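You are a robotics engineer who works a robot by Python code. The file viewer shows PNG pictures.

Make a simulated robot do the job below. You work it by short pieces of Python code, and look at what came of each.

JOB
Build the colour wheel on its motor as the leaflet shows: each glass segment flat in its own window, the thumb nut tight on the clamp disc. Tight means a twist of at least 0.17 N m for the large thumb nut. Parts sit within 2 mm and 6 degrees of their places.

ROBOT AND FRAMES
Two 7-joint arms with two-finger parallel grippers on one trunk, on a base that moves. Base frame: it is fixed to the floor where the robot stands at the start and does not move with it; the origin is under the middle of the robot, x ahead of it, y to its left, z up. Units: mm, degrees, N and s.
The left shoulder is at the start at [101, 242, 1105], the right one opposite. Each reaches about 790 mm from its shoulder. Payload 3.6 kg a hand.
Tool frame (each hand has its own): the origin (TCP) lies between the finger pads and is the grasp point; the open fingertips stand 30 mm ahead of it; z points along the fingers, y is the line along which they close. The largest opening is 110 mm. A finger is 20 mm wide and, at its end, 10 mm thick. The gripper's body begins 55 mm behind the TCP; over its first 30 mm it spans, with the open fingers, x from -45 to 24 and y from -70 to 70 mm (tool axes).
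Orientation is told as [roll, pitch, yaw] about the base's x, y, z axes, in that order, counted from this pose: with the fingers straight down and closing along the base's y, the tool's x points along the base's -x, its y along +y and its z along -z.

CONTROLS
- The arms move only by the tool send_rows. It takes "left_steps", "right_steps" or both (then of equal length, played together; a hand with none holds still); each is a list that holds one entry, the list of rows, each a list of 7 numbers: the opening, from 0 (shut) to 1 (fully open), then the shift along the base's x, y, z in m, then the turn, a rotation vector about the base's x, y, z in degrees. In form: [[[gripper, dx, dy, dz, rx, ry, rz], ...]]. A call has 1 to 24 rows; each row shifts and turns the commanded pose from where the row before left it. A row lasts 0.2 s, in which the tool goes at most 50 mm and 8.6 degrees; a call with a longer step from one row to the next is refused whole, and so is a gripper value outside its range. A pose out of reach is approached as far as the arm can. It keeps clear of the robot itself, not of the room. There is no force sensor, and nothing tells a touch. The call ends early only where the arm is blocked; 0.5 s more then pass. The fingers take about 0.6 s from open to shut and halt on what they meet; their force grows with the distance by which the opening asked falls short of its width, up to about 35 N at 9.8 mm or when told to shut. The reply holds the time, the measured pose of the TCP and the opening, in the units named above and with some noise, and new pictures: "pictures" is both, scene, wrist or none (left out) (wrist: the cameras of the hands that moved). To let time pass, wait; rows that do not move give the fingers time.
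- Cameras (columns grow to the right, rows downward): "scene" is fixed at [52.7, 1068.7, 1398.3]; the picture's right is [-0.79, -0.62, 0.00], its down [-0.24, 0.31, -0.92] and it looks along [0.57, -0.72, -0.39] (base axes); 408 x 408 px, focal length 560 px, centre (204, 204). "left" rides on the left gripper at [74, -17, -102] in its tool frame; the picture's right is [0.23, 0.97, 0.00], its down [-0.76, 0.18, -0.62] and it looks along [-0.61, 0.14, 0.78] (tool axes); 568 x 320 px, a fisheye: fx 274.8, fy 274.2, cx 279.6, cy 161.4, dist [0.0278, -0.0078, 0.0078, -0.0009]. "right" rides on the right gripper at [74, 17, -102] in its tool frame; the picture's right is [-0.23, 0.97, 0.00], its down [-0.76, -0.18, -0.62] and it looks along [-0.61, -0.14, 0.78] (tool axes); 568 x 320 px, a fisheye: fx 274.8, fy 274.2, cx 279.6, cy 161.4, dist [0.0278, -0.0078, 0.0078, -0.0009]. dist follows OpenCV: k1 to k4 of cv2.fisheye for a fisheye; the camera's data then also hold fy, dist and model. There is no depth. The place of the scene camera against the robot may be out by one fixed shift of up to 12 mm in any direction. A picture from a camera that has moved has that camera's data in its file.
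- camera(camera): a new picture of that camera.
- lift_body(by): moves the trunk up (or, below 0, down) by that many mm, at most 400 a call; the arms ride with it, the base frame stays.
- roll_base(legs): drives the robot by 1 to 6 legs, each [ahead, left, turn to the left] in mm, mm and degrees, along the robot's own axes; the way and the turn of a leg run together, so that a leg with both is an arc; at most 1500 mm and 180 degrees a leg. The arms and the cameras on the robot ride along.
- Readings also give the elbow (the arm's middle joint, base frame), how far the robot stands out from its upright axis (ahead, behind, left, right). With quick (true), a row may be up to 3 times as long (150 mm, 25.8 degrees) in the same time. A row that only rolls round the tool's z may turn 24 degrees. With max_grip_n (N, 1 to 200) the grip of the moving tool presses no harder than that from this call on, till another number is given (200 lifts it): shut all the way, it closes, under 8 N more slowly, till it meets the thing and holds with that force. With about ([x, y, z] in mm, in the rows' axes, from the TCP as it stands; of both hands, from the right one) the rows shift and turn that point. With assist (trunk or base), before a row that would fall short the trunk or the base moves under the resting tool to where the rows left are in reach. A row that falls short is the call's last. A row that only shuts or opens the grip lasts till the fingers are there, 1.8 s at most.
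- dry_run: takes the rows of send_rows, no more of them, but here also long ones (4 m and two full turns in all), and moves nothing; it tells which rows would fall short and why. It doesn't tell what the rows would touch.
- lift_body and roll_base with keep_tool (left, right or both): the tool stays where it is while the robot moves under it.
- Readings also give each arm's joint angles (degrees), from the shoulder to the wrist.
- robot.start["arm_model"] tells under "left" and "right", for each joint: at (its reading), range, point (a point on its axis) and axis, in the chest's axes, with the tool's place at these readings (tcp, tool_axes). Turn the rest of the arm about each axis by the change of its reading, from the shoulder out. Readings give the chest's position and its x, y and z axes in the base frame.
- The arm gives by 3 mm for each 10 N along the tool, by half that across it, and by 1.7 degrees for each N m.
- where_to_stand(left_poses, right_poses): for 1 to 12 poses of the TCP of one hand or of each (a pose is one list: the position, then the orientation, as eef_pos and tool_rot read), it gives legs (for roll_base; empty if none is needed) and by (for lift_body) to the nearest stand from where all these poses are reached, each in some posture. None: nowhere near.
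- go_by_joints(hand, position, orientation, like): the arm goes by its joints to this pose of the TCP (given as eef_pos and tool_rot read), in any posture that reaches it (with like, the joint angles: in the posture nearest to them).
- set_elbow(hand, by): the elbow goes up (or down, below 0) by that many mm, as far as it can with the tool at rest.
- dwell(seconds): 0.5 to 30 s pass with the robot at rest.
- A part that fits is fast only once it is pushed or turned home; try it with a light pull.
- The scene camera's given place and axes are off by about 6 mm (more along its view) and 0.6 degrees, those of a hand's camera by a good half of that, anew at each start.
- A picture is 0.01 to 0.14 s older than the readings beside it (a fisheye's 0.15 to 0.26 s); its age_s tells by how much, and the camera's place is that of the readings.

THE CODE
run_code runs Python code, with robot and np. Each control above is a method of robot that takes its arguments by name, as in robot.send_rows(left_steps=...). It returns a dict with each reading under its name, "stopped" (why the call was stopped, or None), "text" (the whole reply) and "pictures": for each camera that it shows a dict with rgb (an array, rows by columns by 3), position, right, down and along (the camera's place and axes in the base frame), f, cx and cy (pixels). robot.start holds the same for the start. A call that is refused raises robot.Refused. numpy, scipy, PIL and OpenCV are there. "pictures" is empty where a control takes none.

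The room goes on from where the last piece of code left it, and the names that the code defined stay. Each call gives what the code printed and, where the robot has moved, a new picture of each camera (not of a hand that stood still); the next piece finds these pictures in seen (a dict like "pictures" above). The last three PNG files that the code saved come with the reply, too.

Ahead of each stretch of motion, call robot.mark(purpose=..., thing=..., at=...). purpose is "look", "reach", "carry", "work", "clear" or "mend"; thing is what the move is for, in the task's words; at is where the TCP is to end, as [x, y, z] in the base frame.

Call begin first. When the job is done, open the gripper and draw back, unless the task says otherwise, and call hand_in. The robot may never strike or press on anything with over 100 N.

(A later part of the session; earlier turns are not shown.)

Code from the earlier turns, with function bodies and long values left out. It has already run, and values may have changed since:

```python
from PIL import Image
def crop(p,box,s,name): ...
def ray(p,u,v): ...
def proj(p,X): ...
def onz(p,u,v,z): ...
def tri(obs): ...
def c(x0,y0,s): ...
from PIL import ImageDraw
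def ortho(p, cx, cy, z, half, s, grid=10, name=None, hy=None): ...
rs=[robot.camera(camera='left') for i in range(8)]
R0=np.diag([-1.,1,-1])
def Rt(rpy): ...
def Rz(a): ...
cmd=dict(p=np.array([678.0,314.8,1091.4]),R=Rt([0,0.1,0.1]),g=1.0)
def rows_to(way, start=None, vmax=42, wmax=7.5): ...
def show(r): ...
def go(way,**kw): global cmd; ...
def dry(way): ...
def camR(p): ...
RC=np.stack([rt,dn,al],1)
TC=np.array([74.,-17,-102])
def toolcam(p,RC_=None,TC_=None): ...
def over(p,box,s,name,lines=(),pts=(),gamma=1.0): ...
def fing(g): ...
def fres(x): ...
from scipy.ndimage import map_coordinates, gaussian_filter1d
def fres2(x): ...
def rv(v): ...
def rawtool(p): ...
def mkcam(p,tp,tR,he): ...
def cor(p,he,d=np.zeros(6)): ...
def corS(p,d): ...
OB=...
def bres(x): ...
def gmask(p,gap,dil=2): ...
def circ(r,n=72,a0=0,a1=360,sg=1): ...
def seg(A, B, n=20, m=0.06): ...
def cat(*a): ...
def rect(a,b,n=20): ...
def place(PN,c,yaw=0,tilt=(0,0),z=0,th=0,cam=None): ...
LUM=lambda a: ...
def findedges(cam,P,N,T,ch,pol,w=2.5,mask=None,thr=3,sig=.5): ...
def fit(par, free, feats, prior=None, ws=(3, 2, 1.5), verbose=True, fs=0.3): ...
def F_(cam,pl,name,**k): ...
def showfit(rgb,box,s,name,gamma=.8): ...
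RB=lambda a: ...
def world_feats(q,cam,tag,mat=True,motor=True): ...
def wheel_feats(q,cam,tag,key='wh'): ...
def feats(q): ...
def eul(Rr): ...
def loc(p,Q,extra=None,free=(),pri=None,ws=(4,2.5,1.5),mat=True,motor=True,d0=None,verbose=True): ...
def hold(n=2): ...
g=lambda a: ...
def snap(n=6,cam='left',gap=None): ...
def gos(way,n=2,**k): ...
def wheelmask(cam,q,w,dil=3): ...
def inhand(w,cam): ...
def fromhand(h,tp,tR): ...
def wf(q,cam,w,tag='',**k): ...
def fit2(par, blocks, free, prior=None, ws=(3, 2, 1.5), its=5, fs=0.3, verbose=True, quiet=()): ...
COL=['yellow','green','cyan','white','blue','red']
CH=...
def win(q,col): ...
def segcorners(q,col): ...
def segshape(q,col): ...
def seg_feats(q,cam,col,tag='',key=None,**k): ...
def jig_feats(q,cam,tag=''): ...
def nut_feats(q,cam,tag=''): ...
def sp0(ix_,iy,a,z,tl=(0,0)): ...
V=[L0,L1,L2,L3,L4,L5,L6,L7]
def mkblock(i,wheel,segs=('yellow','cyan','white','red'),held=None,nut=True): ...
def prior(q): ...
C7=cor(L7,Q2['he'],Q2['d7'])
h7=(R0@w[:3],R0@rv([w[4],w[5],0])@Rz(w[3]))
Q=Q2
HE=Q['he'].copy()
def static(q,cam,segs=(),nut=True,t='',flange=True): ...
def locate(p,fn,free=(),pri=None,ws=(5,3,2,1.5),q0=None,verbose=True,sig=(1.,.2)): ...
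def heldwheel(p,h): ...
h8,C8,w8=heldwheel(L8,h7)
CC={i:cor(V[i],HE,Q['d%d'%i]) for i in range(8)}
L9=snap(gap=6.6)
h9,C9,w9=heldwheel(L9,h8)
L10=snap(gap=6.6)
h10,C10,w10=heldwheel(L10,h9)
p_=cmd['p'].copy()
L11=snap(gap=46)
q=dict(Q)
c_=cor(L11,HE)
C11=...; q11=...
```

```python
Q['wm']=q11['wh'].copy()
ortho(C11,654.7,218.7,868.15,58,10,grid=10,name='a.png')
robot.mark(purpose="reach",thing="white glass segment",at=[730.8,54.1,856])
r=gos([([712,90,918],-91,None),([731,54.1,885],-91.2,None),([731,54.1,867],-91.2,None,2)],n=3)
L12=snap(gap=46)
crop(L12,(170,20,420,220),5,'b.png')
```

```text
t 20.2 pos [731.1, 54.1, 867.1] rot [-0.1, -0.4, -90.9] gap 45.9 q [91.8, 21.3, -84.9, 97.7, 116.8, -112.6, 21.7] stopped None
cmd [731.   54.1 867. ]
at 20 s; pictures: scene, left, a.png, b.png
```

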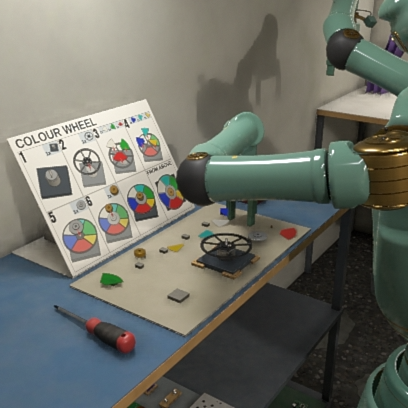

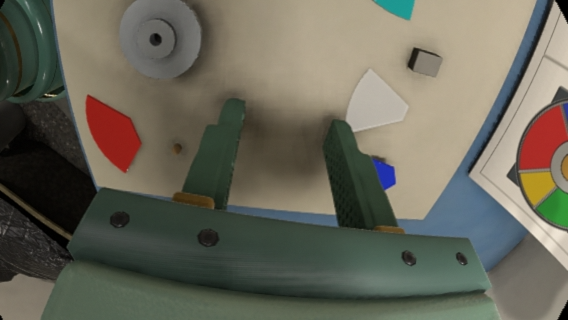

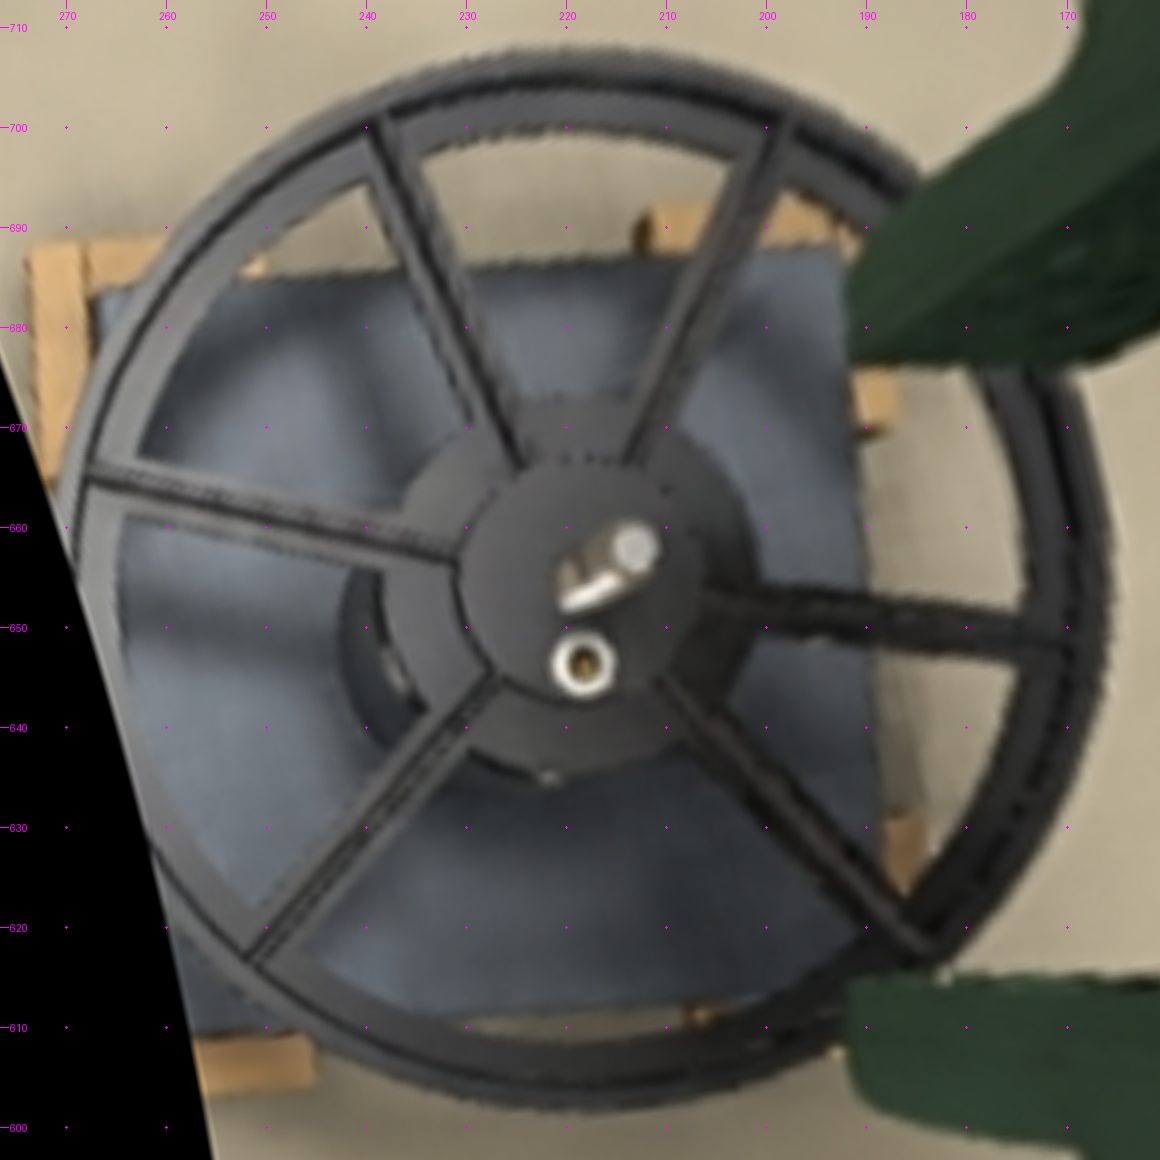

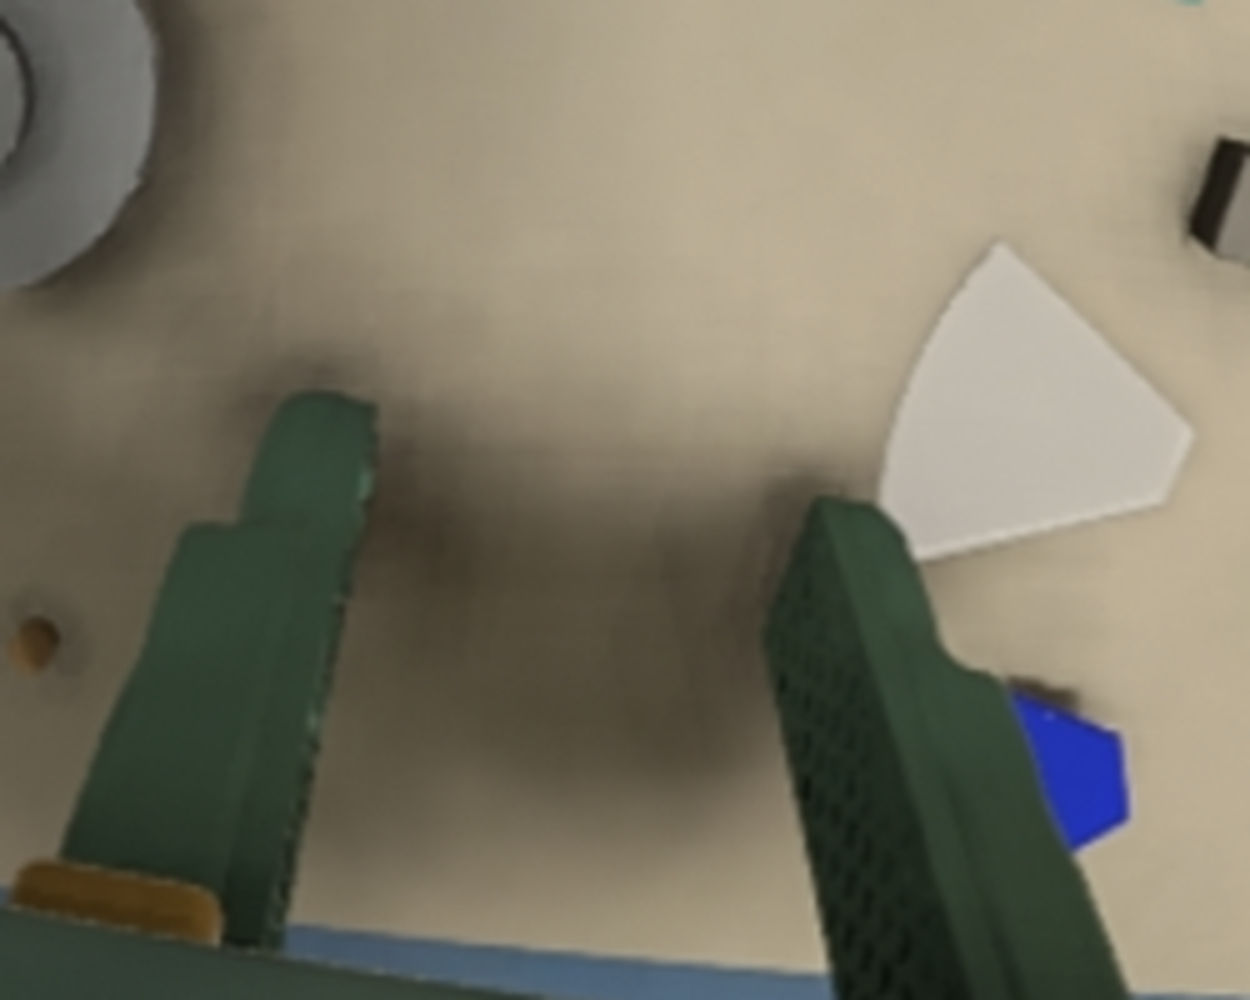

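```python
print(r['text'])
c_=cor(L12,HE);print(c_['tp'],eul(c_['tR']))
def outline(q,col,w=None):
    w=q[col] if w is None else w
    K,ao=segcorners(q,col);B=np.concatenate([K[:1],circ(q['Rs'],12,-ao,ao)[0],K[3:],K[:1]])
    return place((B,B),w[:3],w[3],w[4:6])[0]
a,b=Q['matsz'];B=np.array([[a,-b,0],[a,b,0],[-a,b,0],[-a,-b,0],[a,-b,0]]);B=np.concatenate([np.linspace(B[i],B[i+1],20) for i in range(4)])
over(c_,(0,0,568,320),2.4,'a.png',[outline(Q,k) for k in('white','red','cyan')]+[place((B,B),Q['mat'][:3],Q['mat'][3])[0]],pts=[[661,89,838.5],[668,17,828]])
crop(seen['scene'],(170,170,320,290),7,'b.png')
```

```text
t: 20.2
left_eef_pos: [731.1, 54.1, 867.1]
left_tool_rot: [-0.1, -0.4, -90.9]
left_finger_gap: 45.9
left_joint angles: [91.8, 21.3, -84.9, 97.7, 116.8, -112.6, 21.7]
left_elbow: [631.0, 328.4, 1048.8]
right_eef_pos: [746.5, -445.5, 1144.1]
right_tool_rot: [0.0, 0.0, 0.0]
right_finger_gap: 110.2
right_joint angles: [121.9, -10.8, 73.5, 74.5, 14.2, 150.1, 48.7]
right_elbow: [625.6, -213.4, 1213.9]
left joints allow a turn about the tool's z of: [220.0, -190.0]
trunk travel left (down, up): [-223.0, 540.0]
robot x, y, heading: [235.8, -0.5, 0.1]
stands out: [571.0, 281.0, 388.0, 515.0]
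chest position: [316.4, -0.4, 1110.1]
chest axes: [[0.9741, 0.0, -0.2259], [0.0, 1.0, 0.0001], [0.2259, -0.0001, 0.9741]]
[730.72011989  54.8133462  865.29156737] [ -0.15121288  -0.18238736 -90.93159292]
at 20 s; pictures: a.png, b.png
```

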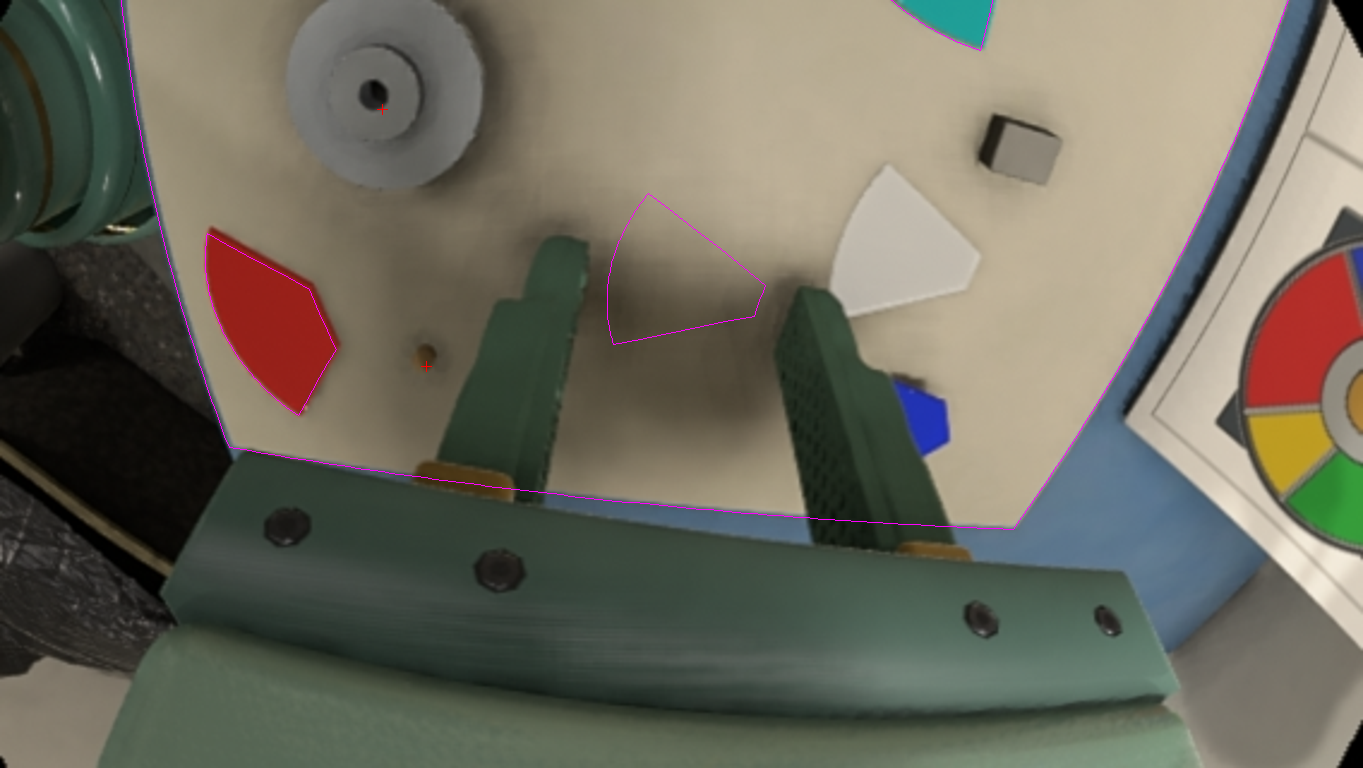

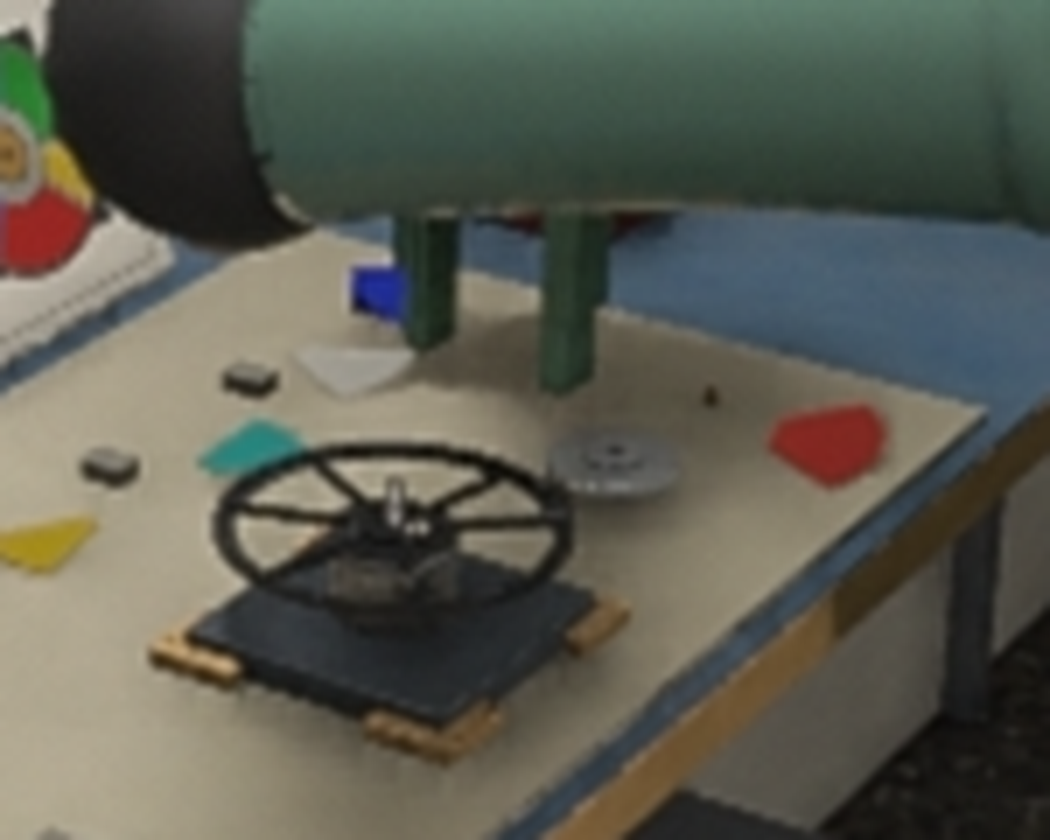

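```python
def guess(cam,q,col,pi,po1,po2,z):
    I=onz(cam,*pi,z);A=onz(cam,*po1,z);B=onz(cam,*po2,z);d=(A+B)/2-I;a=np.degrees(np.arctan2(d[1],d[0]))
    xi=q['xi'][COL.index(col)];return np.array([I[0]-xi*np.cos(np.radians(a)),I[1]-xi*np.sin(np.radians(a)),z,a,0,0])
f=c(170,20,5)
q=dict(Q);q['white']=guess(c_,Q,'white',f(1178,466),f(1001,241),f(890,563),827.5);print(q['white'])
flat=lambda q,k:[q[k][4:]/.02,(q[k][2]-q['ts']-q['mat'][2])/.05]
q12,C12=locate(L12,lambda q,c_:static(q,c_,('red','cyan','white'),nut=False),['white'],pri=lambda q:flat(q,'white'),q0=q,ws=(6,4,2,1.5,1.5))
showfit(L12['rgb'],(60,0,460,230),3.3,'a.png')
ortho(C12,770,55,827.5,60,8,grid=10,name='b.png')
def graspof(q,col,w=None):
    w=q[col] if w is None else w;m=(q['xi'][COL.index(col)]+q['Rs'])/2
    return w[:3]+rv([w[4],w[5],0])@Rz(w[3])@[m,0,0]
print(graspof(q12,'white'))
```

```text
[ 812.96689861   74.97824905  827.5        -178.66613569    0.            0.        ]
mat 35 0.11/0.23 | red 65 -0.15/0.14 | cya 14 -0.02/0.08 | whi 53 -0.14/0.32
  d [-0.79 -0.61  0.08 -0.01 -0.09 -0.04] +- [0.09 0.06 0.05 0.05 0.04 0.03]
  white [ 812.82   74.25  827.51 -178.71   -0.      0.  ] +- [0.08 0.17 0.05 0.25 0.02 0.02]
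tool [729.93  54.21 865.37] [ -0.07  -0.19 -90.97] cmd [731.   54.1 867. ] [  0.    0.  -91.2]
[781.2324591   73.54017225 827.50691352]
at 20 s; pictures: a.png, b.png
```

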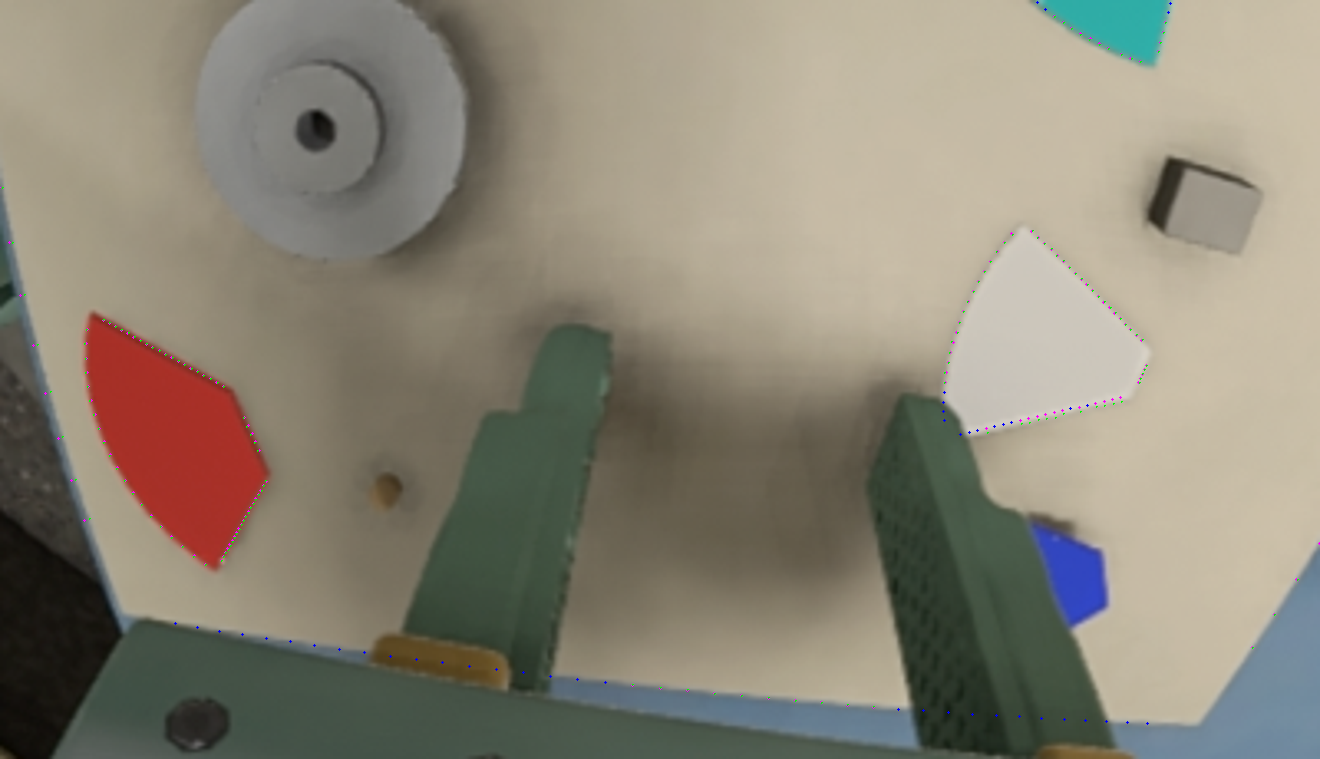

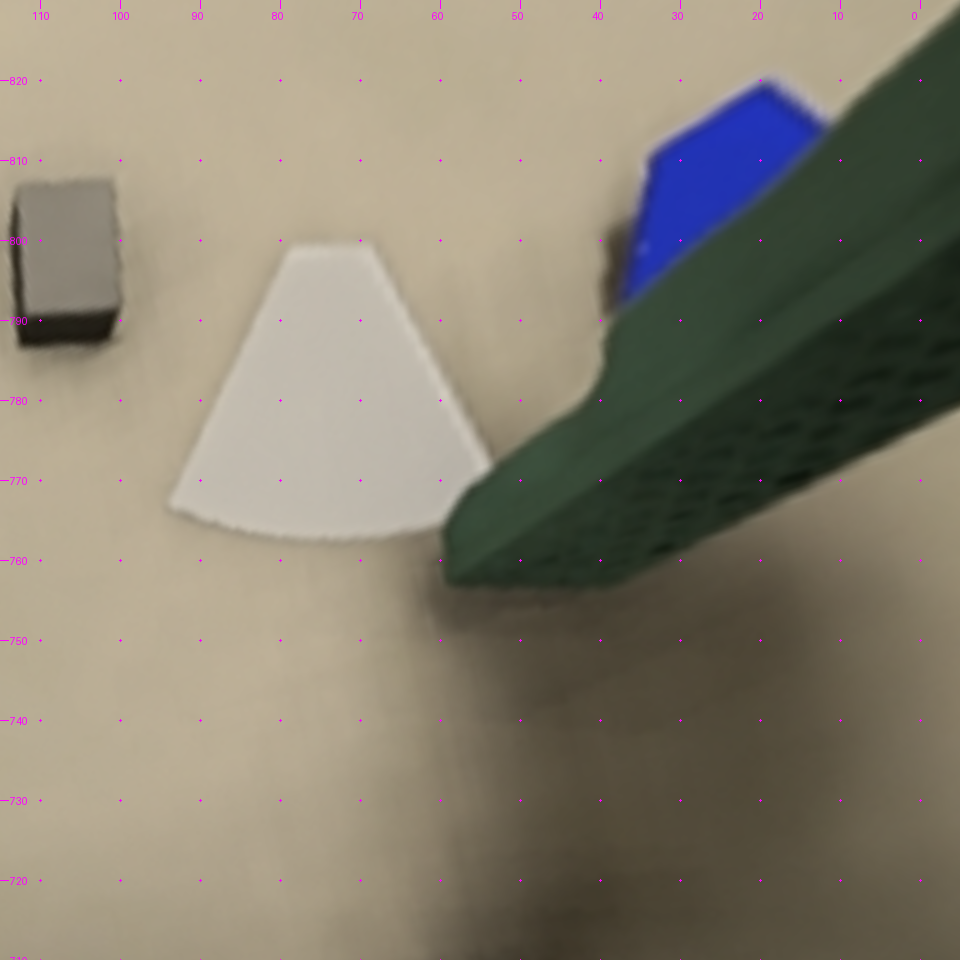

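```python
Q['white']=q12['white'].copy()
robot.mark(purpose="reach",thing="white glass segment",at=[781.2,73.5,856])
r=gos([([782.3,73.4,869],-88.9,42.5,3),([782.3,73.4,860],-88.9,None,2)],n=3)
L13=snap(gap=42.5)
q13,C13=locate(L13,lambda q,c_:static(q,c_,('red','cyan','white'),nut=False),['white'],pri=lambda q:flat(q,'white'),ws=(6,4,2,1.5,1.5))
print(graspof(q13,'white'))
crop(L13,(190,50,400,200),6,'b.png')
```

```text
t 21.9 pos [782.8, 72.5, 858.0] rot [0.0, 0.1, -89.2] gap 42.8 q [90.8, 19.9, -82.8, 85.6, 115.1, -112.4, 12.3] stopped None
cmd [782.3  73.4 860. ]
mat 25 0.16/0.18 | red 65 -0.00/0.08 | cya 20 -0.07/0.19 | whi 31 -0.09/0.36
  d [-0.61 -0.93  0.96  0.02 -0.01  0.07] +- [0.07 0.06 0.08 0.08 0.04 0.03]
  white [ 812.85   74.66  827.5  -178.21   -0.      0.  ] +- [0.1  0.16 0.05 0.25 0.02 0.02]
tool [781.34  71.51 858.69] [ -0.01   0.14 -89.17] cmd [782.3  73.4 860. ] [  0.    0.  -88.9]
[781.2696973   73.6728484  827.50043645]
at 22 s; pictures: scene, left, b.png
```

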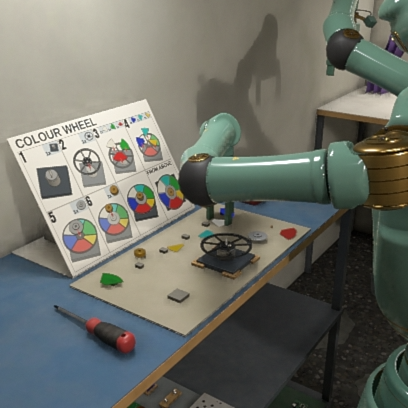

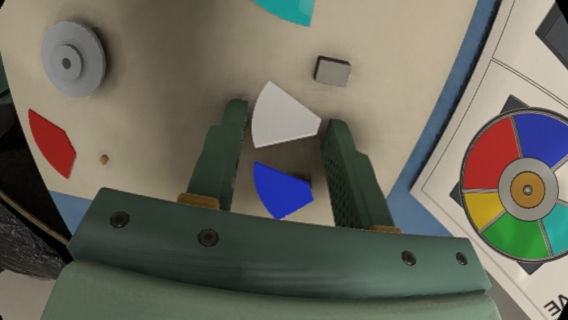

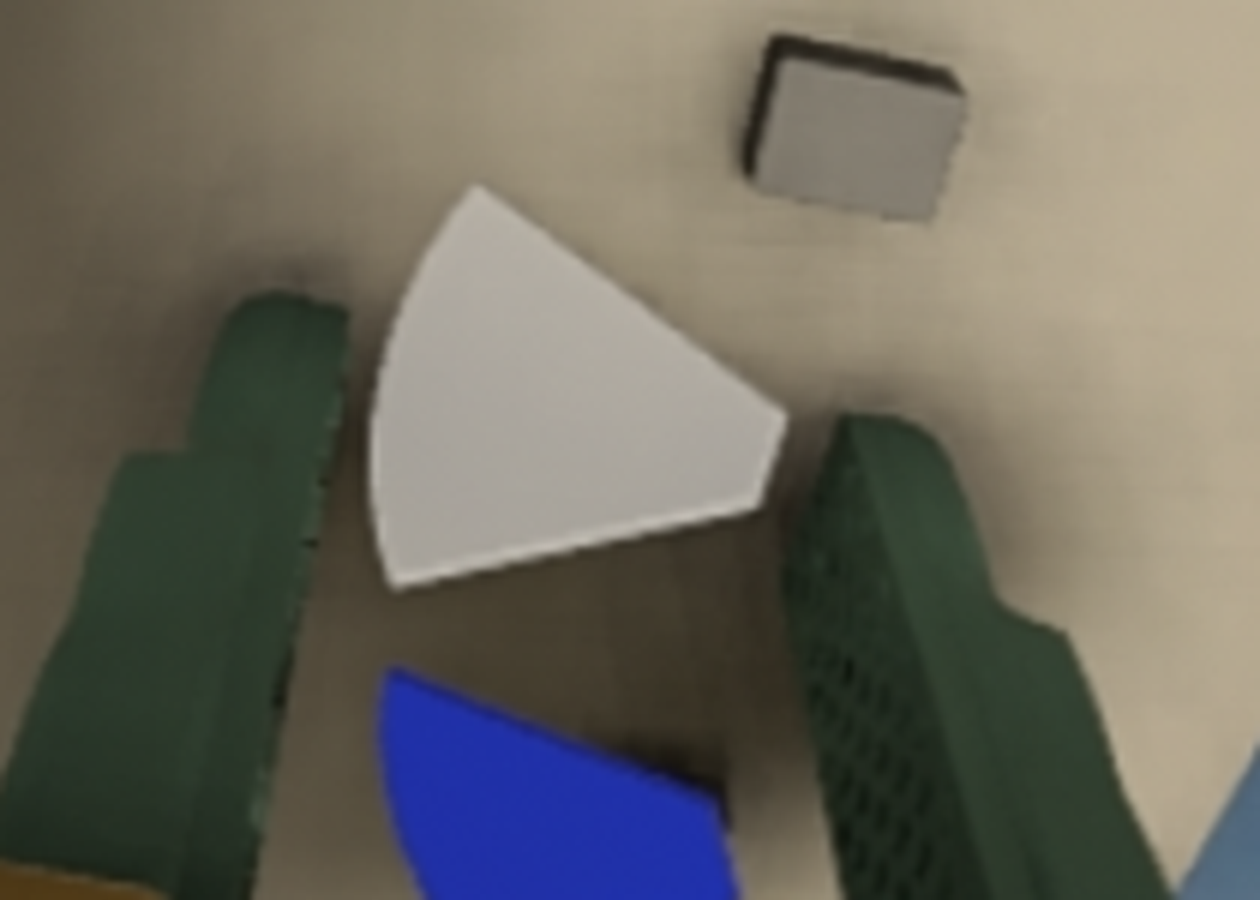

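```python
CH['white']=lambda a:a[...,2]*1.0
r=gos([(cmd['p']+[0,2.1,-3.4],-88.3,None,2)],n=3)
L14=snap(gap=42.5)
Q['blue']=guess(C13,Q,'blue',(313,190),(255,161),(281,219),833)
q14,C14=locate(L14,lambda q,c_:static(q,c_,('red','cyan','white'),nut=False),['white'],pri=lambda q:flat(q,'white'),ws=(6,4,2,1.5,1.5))
print(graspof(q14,'white'))
crop(L14,(190,50,400,200),6,'b.png')
```

```text
t 23.0 pos [782.0, 75.1, 856.9] rot [-0.1, 0.1, -88.2] gap 42.8 q [90.6, 20.4, -82.9, 85.8, 114.8, -112.1, 12.9] stopped None
cmd [782.3  75.5 856.6]
mat 24 0.22/0.15 | red 65 -0.01/0.06 | cya 25 -0.12/0.29 | whi 65 -0.31/0.28
  d [-0.64 -0.18  0.18  0.14  0.09  0.01] +- [0.06 0.06 0.08 0.08 0.04 0.03]
  white [ 812.92   74.25  827.53 -178.02   -0.      0.  ] +- [0.06 0.15 0.05 0.2  0.02 0.02]
tool [781.66  75.09 855.61] [ -0.12   0.19 -88.15] cmd [782.3  75.5 856.6] [  0.    0.  -88.3]
[781.34478878  73.15668413 827.53542983]
at 23 s; pictures: scene, left, b.png
```

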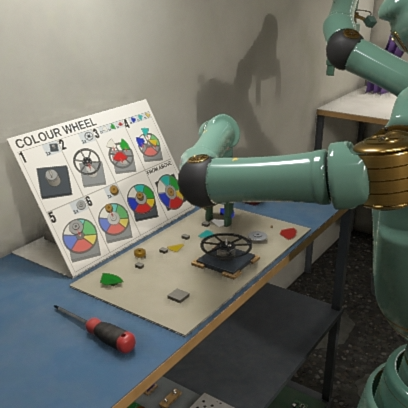

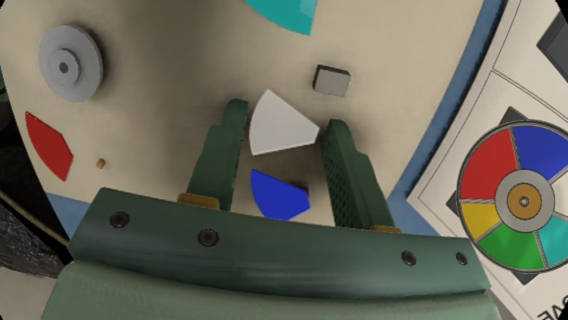

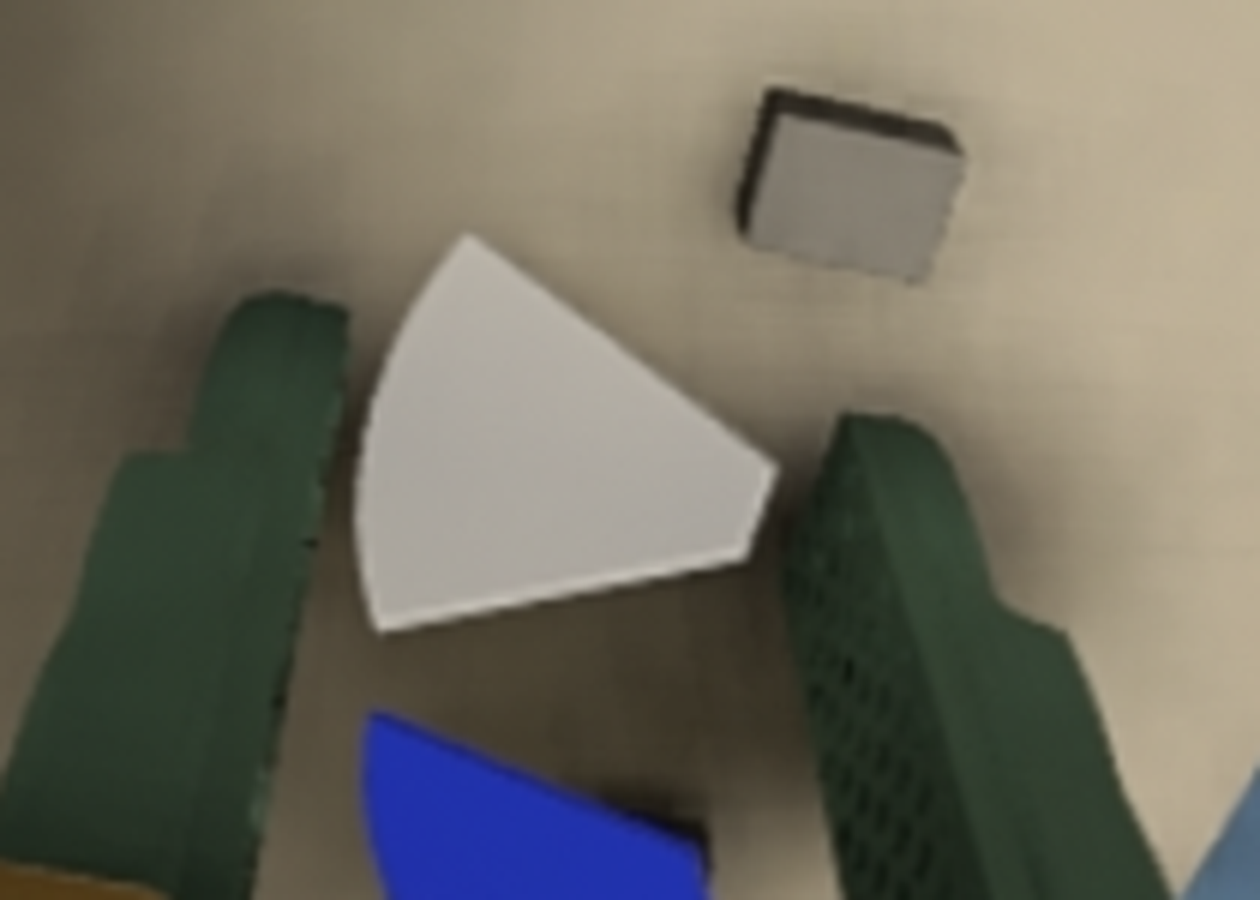

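```python
r=gos([(cmd['p']+[0,-0.5,-0.8],-88.3,None,1)],n=2)
L15=snap(gap=42.5)
q15,C15=locate(L15,lambda q,c_:static(q,c_,('red','cyan','white'),nut=False),['white'],pri=lambda q:flat(q,'white'),ws=(6,4,2,1.5,1.5),verbose=2)
```

```text
t 23.7 pos [781.9, 74.8, 856.7] rot [0.0, 0.1, -88.2] gap 43.1 q [90.6, 20.3, -83.0, 85.8, 114.7, -112.1, 13.0] stopped None
cmd [782.3  75.  855.8]
  d [-0.57 -0.04  0.28  0.16  0.1   0.01] +- [0.06 0.06 0.08 0.08 0.04 0.03]
  white [ 812.91   74.33  827.53 -177.91   -0.      0.  ] +- [0.06 0.15 0.05 0.21 0.02 0.02]
tool [781.61  74.9  855.49] [ -0.05   0.24 -88.1 ] cmd [782.3  75.  855.8] [  0.    0.  -88.3]
at 24 s; pictures: scene
```

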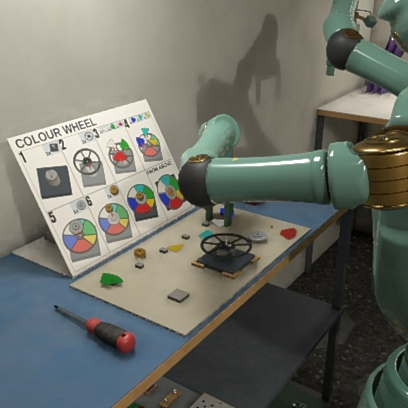

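```python
r=go([(cmd['p'],cmd['R'],0.)],max_grip_n=10)
print(r['left_finger_gap'])
L16=snap(gap=35)
crop(L16,(190,50,400,200),6,'a.png')
if 32<r['left_finger_gap']<38:
    robot.mark(purpose="carry",thing="white glass segment",at=[675,243,899])
    r=gos([(cmd['p']+[0,0,8],cmd['R'],None,2),(cmd['p']+[-4,6,35],-92,None,2)],n=2)
    L17=snap(gap=35)
    crop(L17,(190,50,400,200),6,'b.png')
```

```text
t 24.5 pos [782.1, 75.6, 855.6] rot [0.0, 0.1, -88.2] gap 36.4 q [90.6, 20.2, -83.0, 85.6, 114.8, -112.1, 13.0] stopped None
cmd [782.3  75.  855.8]
36.4
t 26.1 pos [778.3, 81.6, 890.2] rot [0.0, 0.2, -91.9] gap 36.3 q [94.6, 21.9, -82.6, 88.5, 120.4, -115.4, 12.3] stopped None
cmd [778.3  81.  890.8]
at 26 s; pictures: scene, left, a.png, b.png
```

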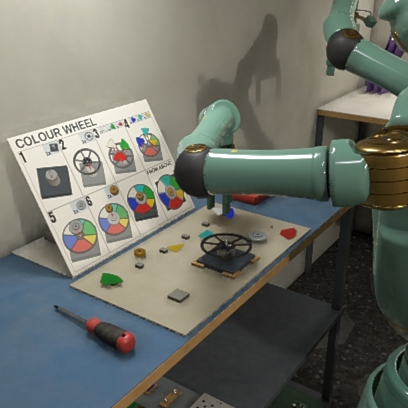

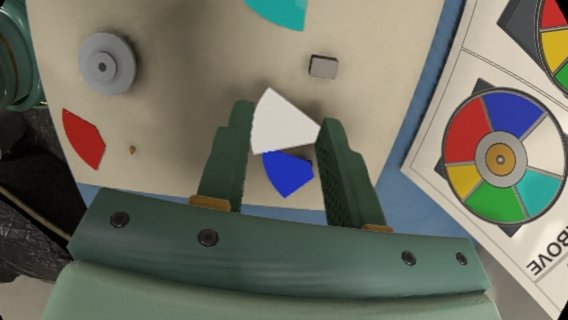

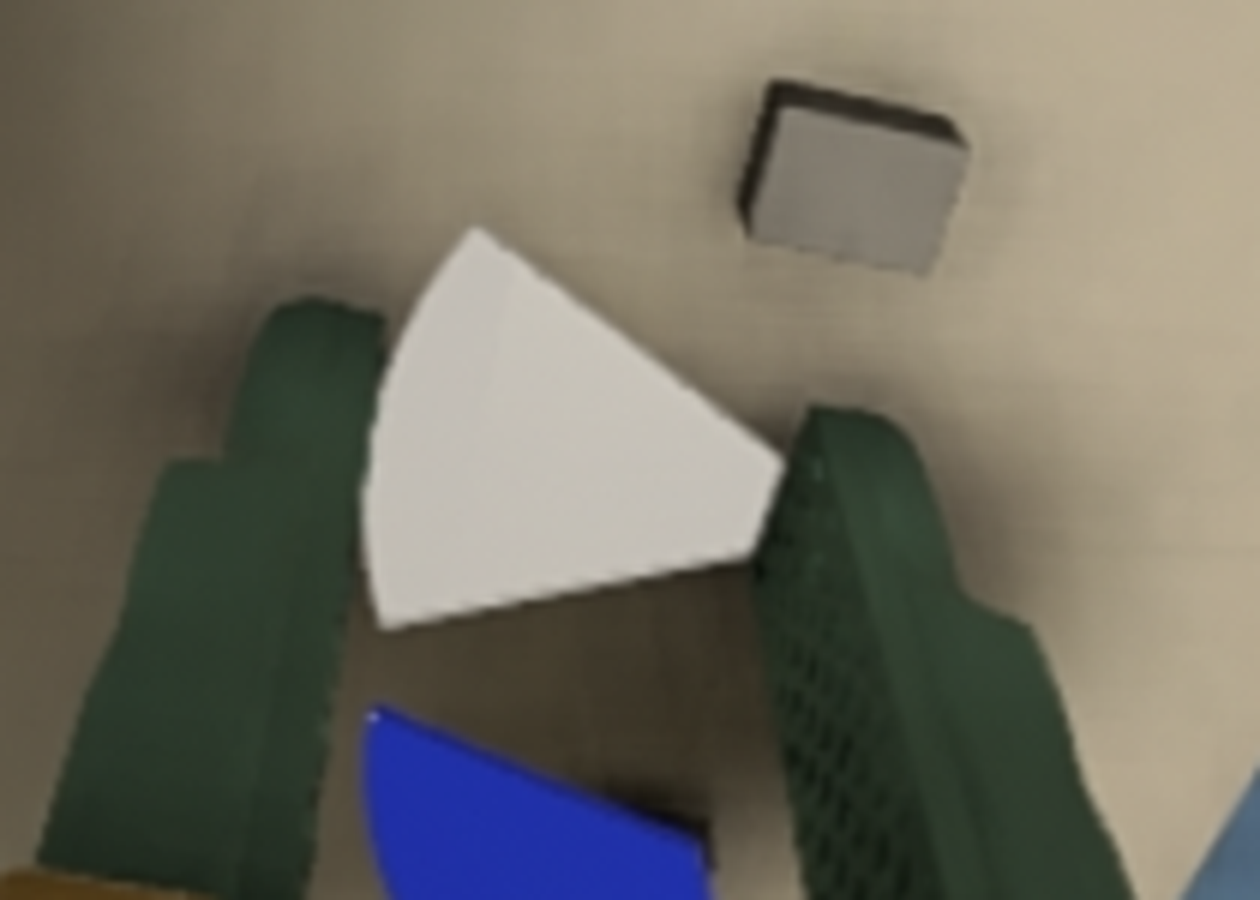

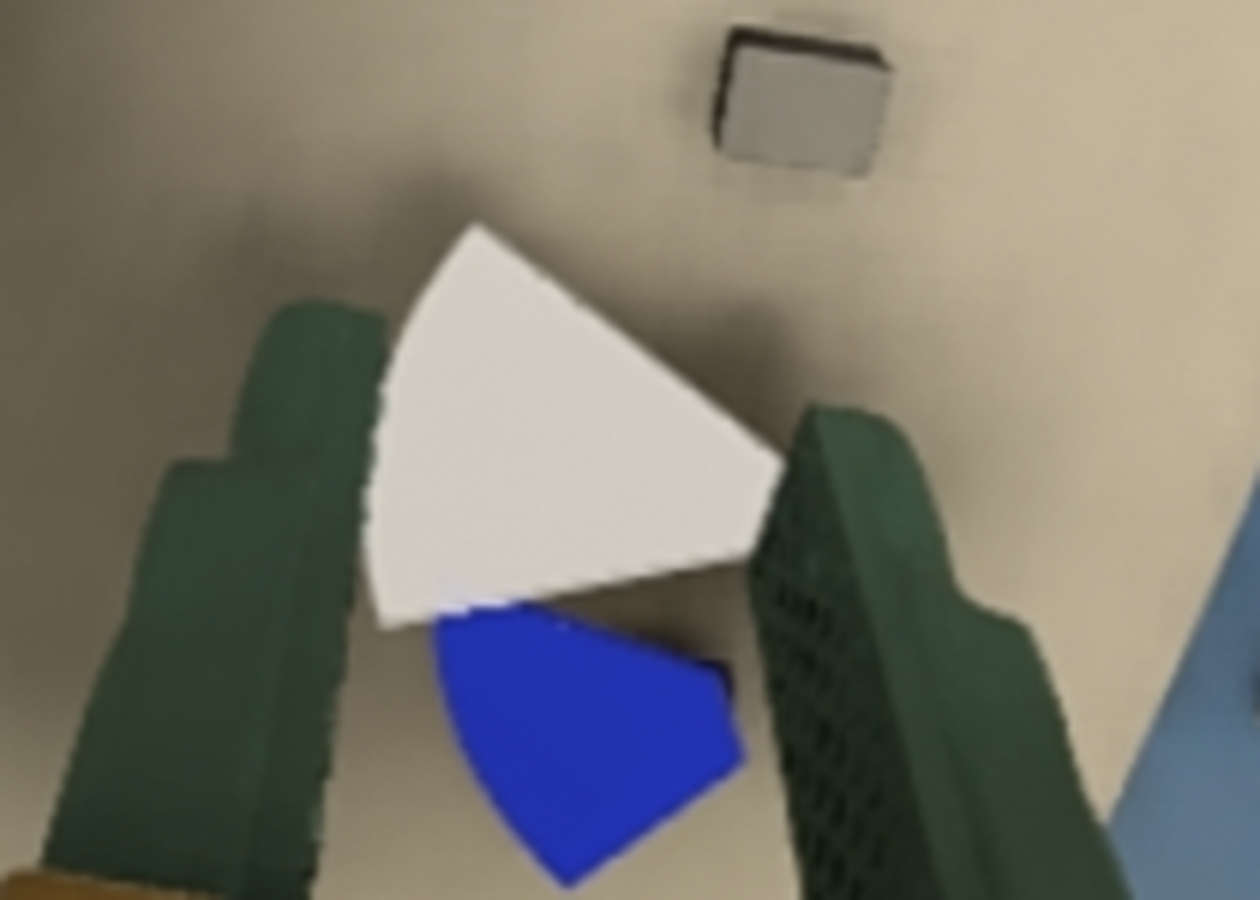

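```python
import matplotlib;matplotlib.use('Agg');import matplotlib.pyplot as plt
def prof(cam,w,a0,a1,rs):
    o=[]
    for r_ in rs:
        uv=proj(cam,place(circ(r_,25,a0,a1),w[:3],w[3],w[4:6])[0]);o.append(map_coordinates(LUM(cam['rgb'].astype(float)),[uv[:,1],uv[:,0]],order=3).mean())
    return np.array(o)
fig,ax=plt.subplots(3,1,figsize=(13,12))
rs=np.arange(44,56,.1);rh=np.arange(8,20,.1)
for nm,cam,w in(('10',C10,w10),('4',CC[4],Q['wh']),('11',C11,Q['wm']),('7',C7,fromhand(h7,C7['tp'],C7['tR']))):
    ax[0].plot(rs,prof(cam,w,158,194,rs),label=nm+'cy');ax[0].plot(rs,prof(cam,w,125,146,rs),'--',label=nm+'gr')
    ax[1].plot(rh,prof(cam,w,268,305,rh),label=nm+'bl')
    for k,ls in((2,'-'),(3,'--')):
        ts_=np.arange(-5,5,.1);o=[]
        for t in ts_:
            B=np.stack([np.linspace(24,44,20),np.full(20,t),np.zeros(20)],1)@Rz(Q['spk'][k]).T;uv=proj(cam,place((B,B),w[:3],w[3],w[4:6])[0]);o.append(map_coordinates(LUM(cam['rgb'].astype(float)),[uv[:,1],uv[:,0]],order=3).mean())
        ax[2].plot(ts_,o,ls,label=nm+'sp%d'%k)
for a in ax:a.legend();a.grid();a.minorticks_on()
plt.tight_layout();plt.savefig('a.png',dpi=90)
T=toolcam(L17,rv(HE[3:6])@RC,TC+HE[:3])
def onx(T,u,v,x):
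    d=ray(T,u,v);o=np.array(T['position']);return o+d*(x-o[0])/d[0]
f=c(190,50,6)
for uv in[(388,318),(310,298),(262,322),(245,365),(228,452),(175,462),(160,480),(812,406),(870,412),(912,440),(957,590),(1030,625)]:print(uv,onx(T,*f(*uv),9.4).round(1))
def heldseg(p,col,h0=None,verbose=2):
    c_=mkcam(p,np.zeros(3),R0,HE);q=dict(Q);m=(Q['xi'][COL.index(col)]+Q['Rs'])/2
    q['_s']=h0;c_['mask']=None
    def fn(q):
        F=seg_feats(q,c_,col,key='_s');return F
    q=fit2(q,[(fn,None)],['_s'],lambda q:[q['_s'][4:]/.7,(q['_s'][2]-(-29.7+q['ts']))/.15],ws=(6,4,2,1.5,1.5),verbose=verbose)
    return q['_s']
hs=heldseg(L17,'white',np.array([1.5,31.6,-28,-90,0,0]),True);showfit(L17['rgb'],(220,70,350,170),9,'b.png')
```

```text
Traceback (most recent call last):
  File "code36", line 2, in <module>
    import matplotlib;matplotlib.use('Agg');import matplotlib.pyplot as plt
    ^^^^^^^^^^^^^^^^^
ModuleNotFoundError: No module named 'matplotlib'
at 26 s; pictures: none, as the robot has not moved
```

```python
def prof(cam,w,a0,a1,rs):
    o=[]
    for r_ in rs:
        uv=proj(cam,place(circ(r_,25,a0,a1),w[:3],w[3],w[4:6])[0]);o.append(map_coordinates(LUM(cam['rgb'].astype(float)),[uv[:,1],uv[:,0]],order=3).mean())
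    return np.array(o)
def plot(panels,name):
    I=Image.new('RGB',(1200,380*len(panels)),'white');d=ImageDraw.Draw(I);cols=['red','blue','green','black','orange','purple','cyan','brown']
    for k,pn in enumerate(panels):
        x0,x1=pn[0][0][0],pn[0][0][-1];y1=max(c_[1].max() for c_ in pn)
        for x in np.arange(np.ceil(x0),x1):u=20+(x-x0)/(x1-x0)*1160;d.line([(u,380*k+10),(u,380*k+360)],fill=(220,220,220));d.text((u-5,380*k+362),'%g'%x,fill='black')
        for j,(x,y,n) in enumerate(pn):
            d.line(list(zip(20+(x-x0)/(x1-x0)*1160,380*k+360-y/y1*350)),fill=cols[j%8]);d.text((25,380*k+12+12*j),n,fill=cols[j%8])
    I.save(name)
ax=[[],[],[]]
rs=np.arange(44,56,.1);rh=np.arange(8,20,.1)
for nm,cam,w in(('10',C10,w10),('4',CC[4],Q['wh']),('11',C11,Q['wm']),('7',C7,fromhand(h7,C7['tp'],C7['tR']))):
    ax[0]+=[(rs,prof(cam,w,158,194,rs),nm+'cy'),(rs,prof(cam,w,125,146,rs),nm+'gr')]
    ax[1]+=[(rh,prof(cam,w,268,305,rh),nm+'bl')]
    for k in(2,3):
        ts_=np.arange(-5,5,.1);o=[]
        for t in ts_:
            B=np.stack([np.linspace(24,44,20),np.full(20,t),np.zeros(20)],1)@Rz(Q['spk'][k]).T;uv=proj(cam,place((B,B),w[:3],w[3],w[4:6])[0]);o.append(map_coordinates(LUM(cam['rgb'].astype(float)),[uv[:,1],uv[:,0]],order=3).mean())
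        ax[2]+=[(ts_,np.array(o),nm+'sp%d'%k)]
plot(ax,'a.png')
T=toolcam(L17,rv(HE[3:6])@RC,TC+HE[:3])
def onx(T,u,v,x):
    d=ray(T,u,v);o=np.array(T['position']);return o+d*(x-o[0])/d[0]
f=c(190,50,6)
for uv in[(388,318),(310,298),(262,322),(245,365),(228,452),(175,462),(160,480),(812,406),(870,412),(912,440),(957,590),(1030,625)]:print(uv,onx(T,*f(*uv),9.4).round(1))
def heldseg(p,col,h0=None,verbose=2):
    c_=mkcam(p,np.zeros(3),R0,HE);q=dict(Q)
    q['_s']=h0;c_['mask']=None
    q=fit2(q,[(lambda q:seg_feats(q,c_,col,key='_s'),None)],['_s'],lambda q:[q['_s'][4:]/.7,(q['_s'][2]-(-29.7+q['ts']))/.15],ws=(6,4,2,1.5,1.5),verbose=verbose)
    return q['_s']
hs=heldseg(L17,'white',np.array([1.5,31.6,-28,-90,0,0]),True);showfit(L17['rgb'],(220,70,350,170),9,'b.png')
```

```text
(388, 318) [  9.4 -19.   30. ]
(310, 298) [  9.4 -26.   31.1]
(262, 322) [  9.4 -29.4  25. ]
(245, 365) [  9.4 -29.7  17.1]
(228, 452) [  9.4 -29.    3.8]
(175, 462) [  9.4 -32.5   1.2]
(160, 480) [  9.4 -33.1  -1.4]
(812, 406) [ 9.4 19.6 29.9]
(870, 412) [ 9.4 25.4 31.3]
(912, 440) [ 9.4 28.9 27.6]
(957, 590) [ 9.4 27.9  4.1]
(1030, 625) [ 9.4 33.6  1.2]
whi 65 -0.08/0.21
  _s [  0.84  31.62 -27.95 -90.05  -0.95  -1.39] +- [0.15 0.05 0.14 0.19 0.42 0.39]
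at 26 s; pictures: a.png, b.png
```

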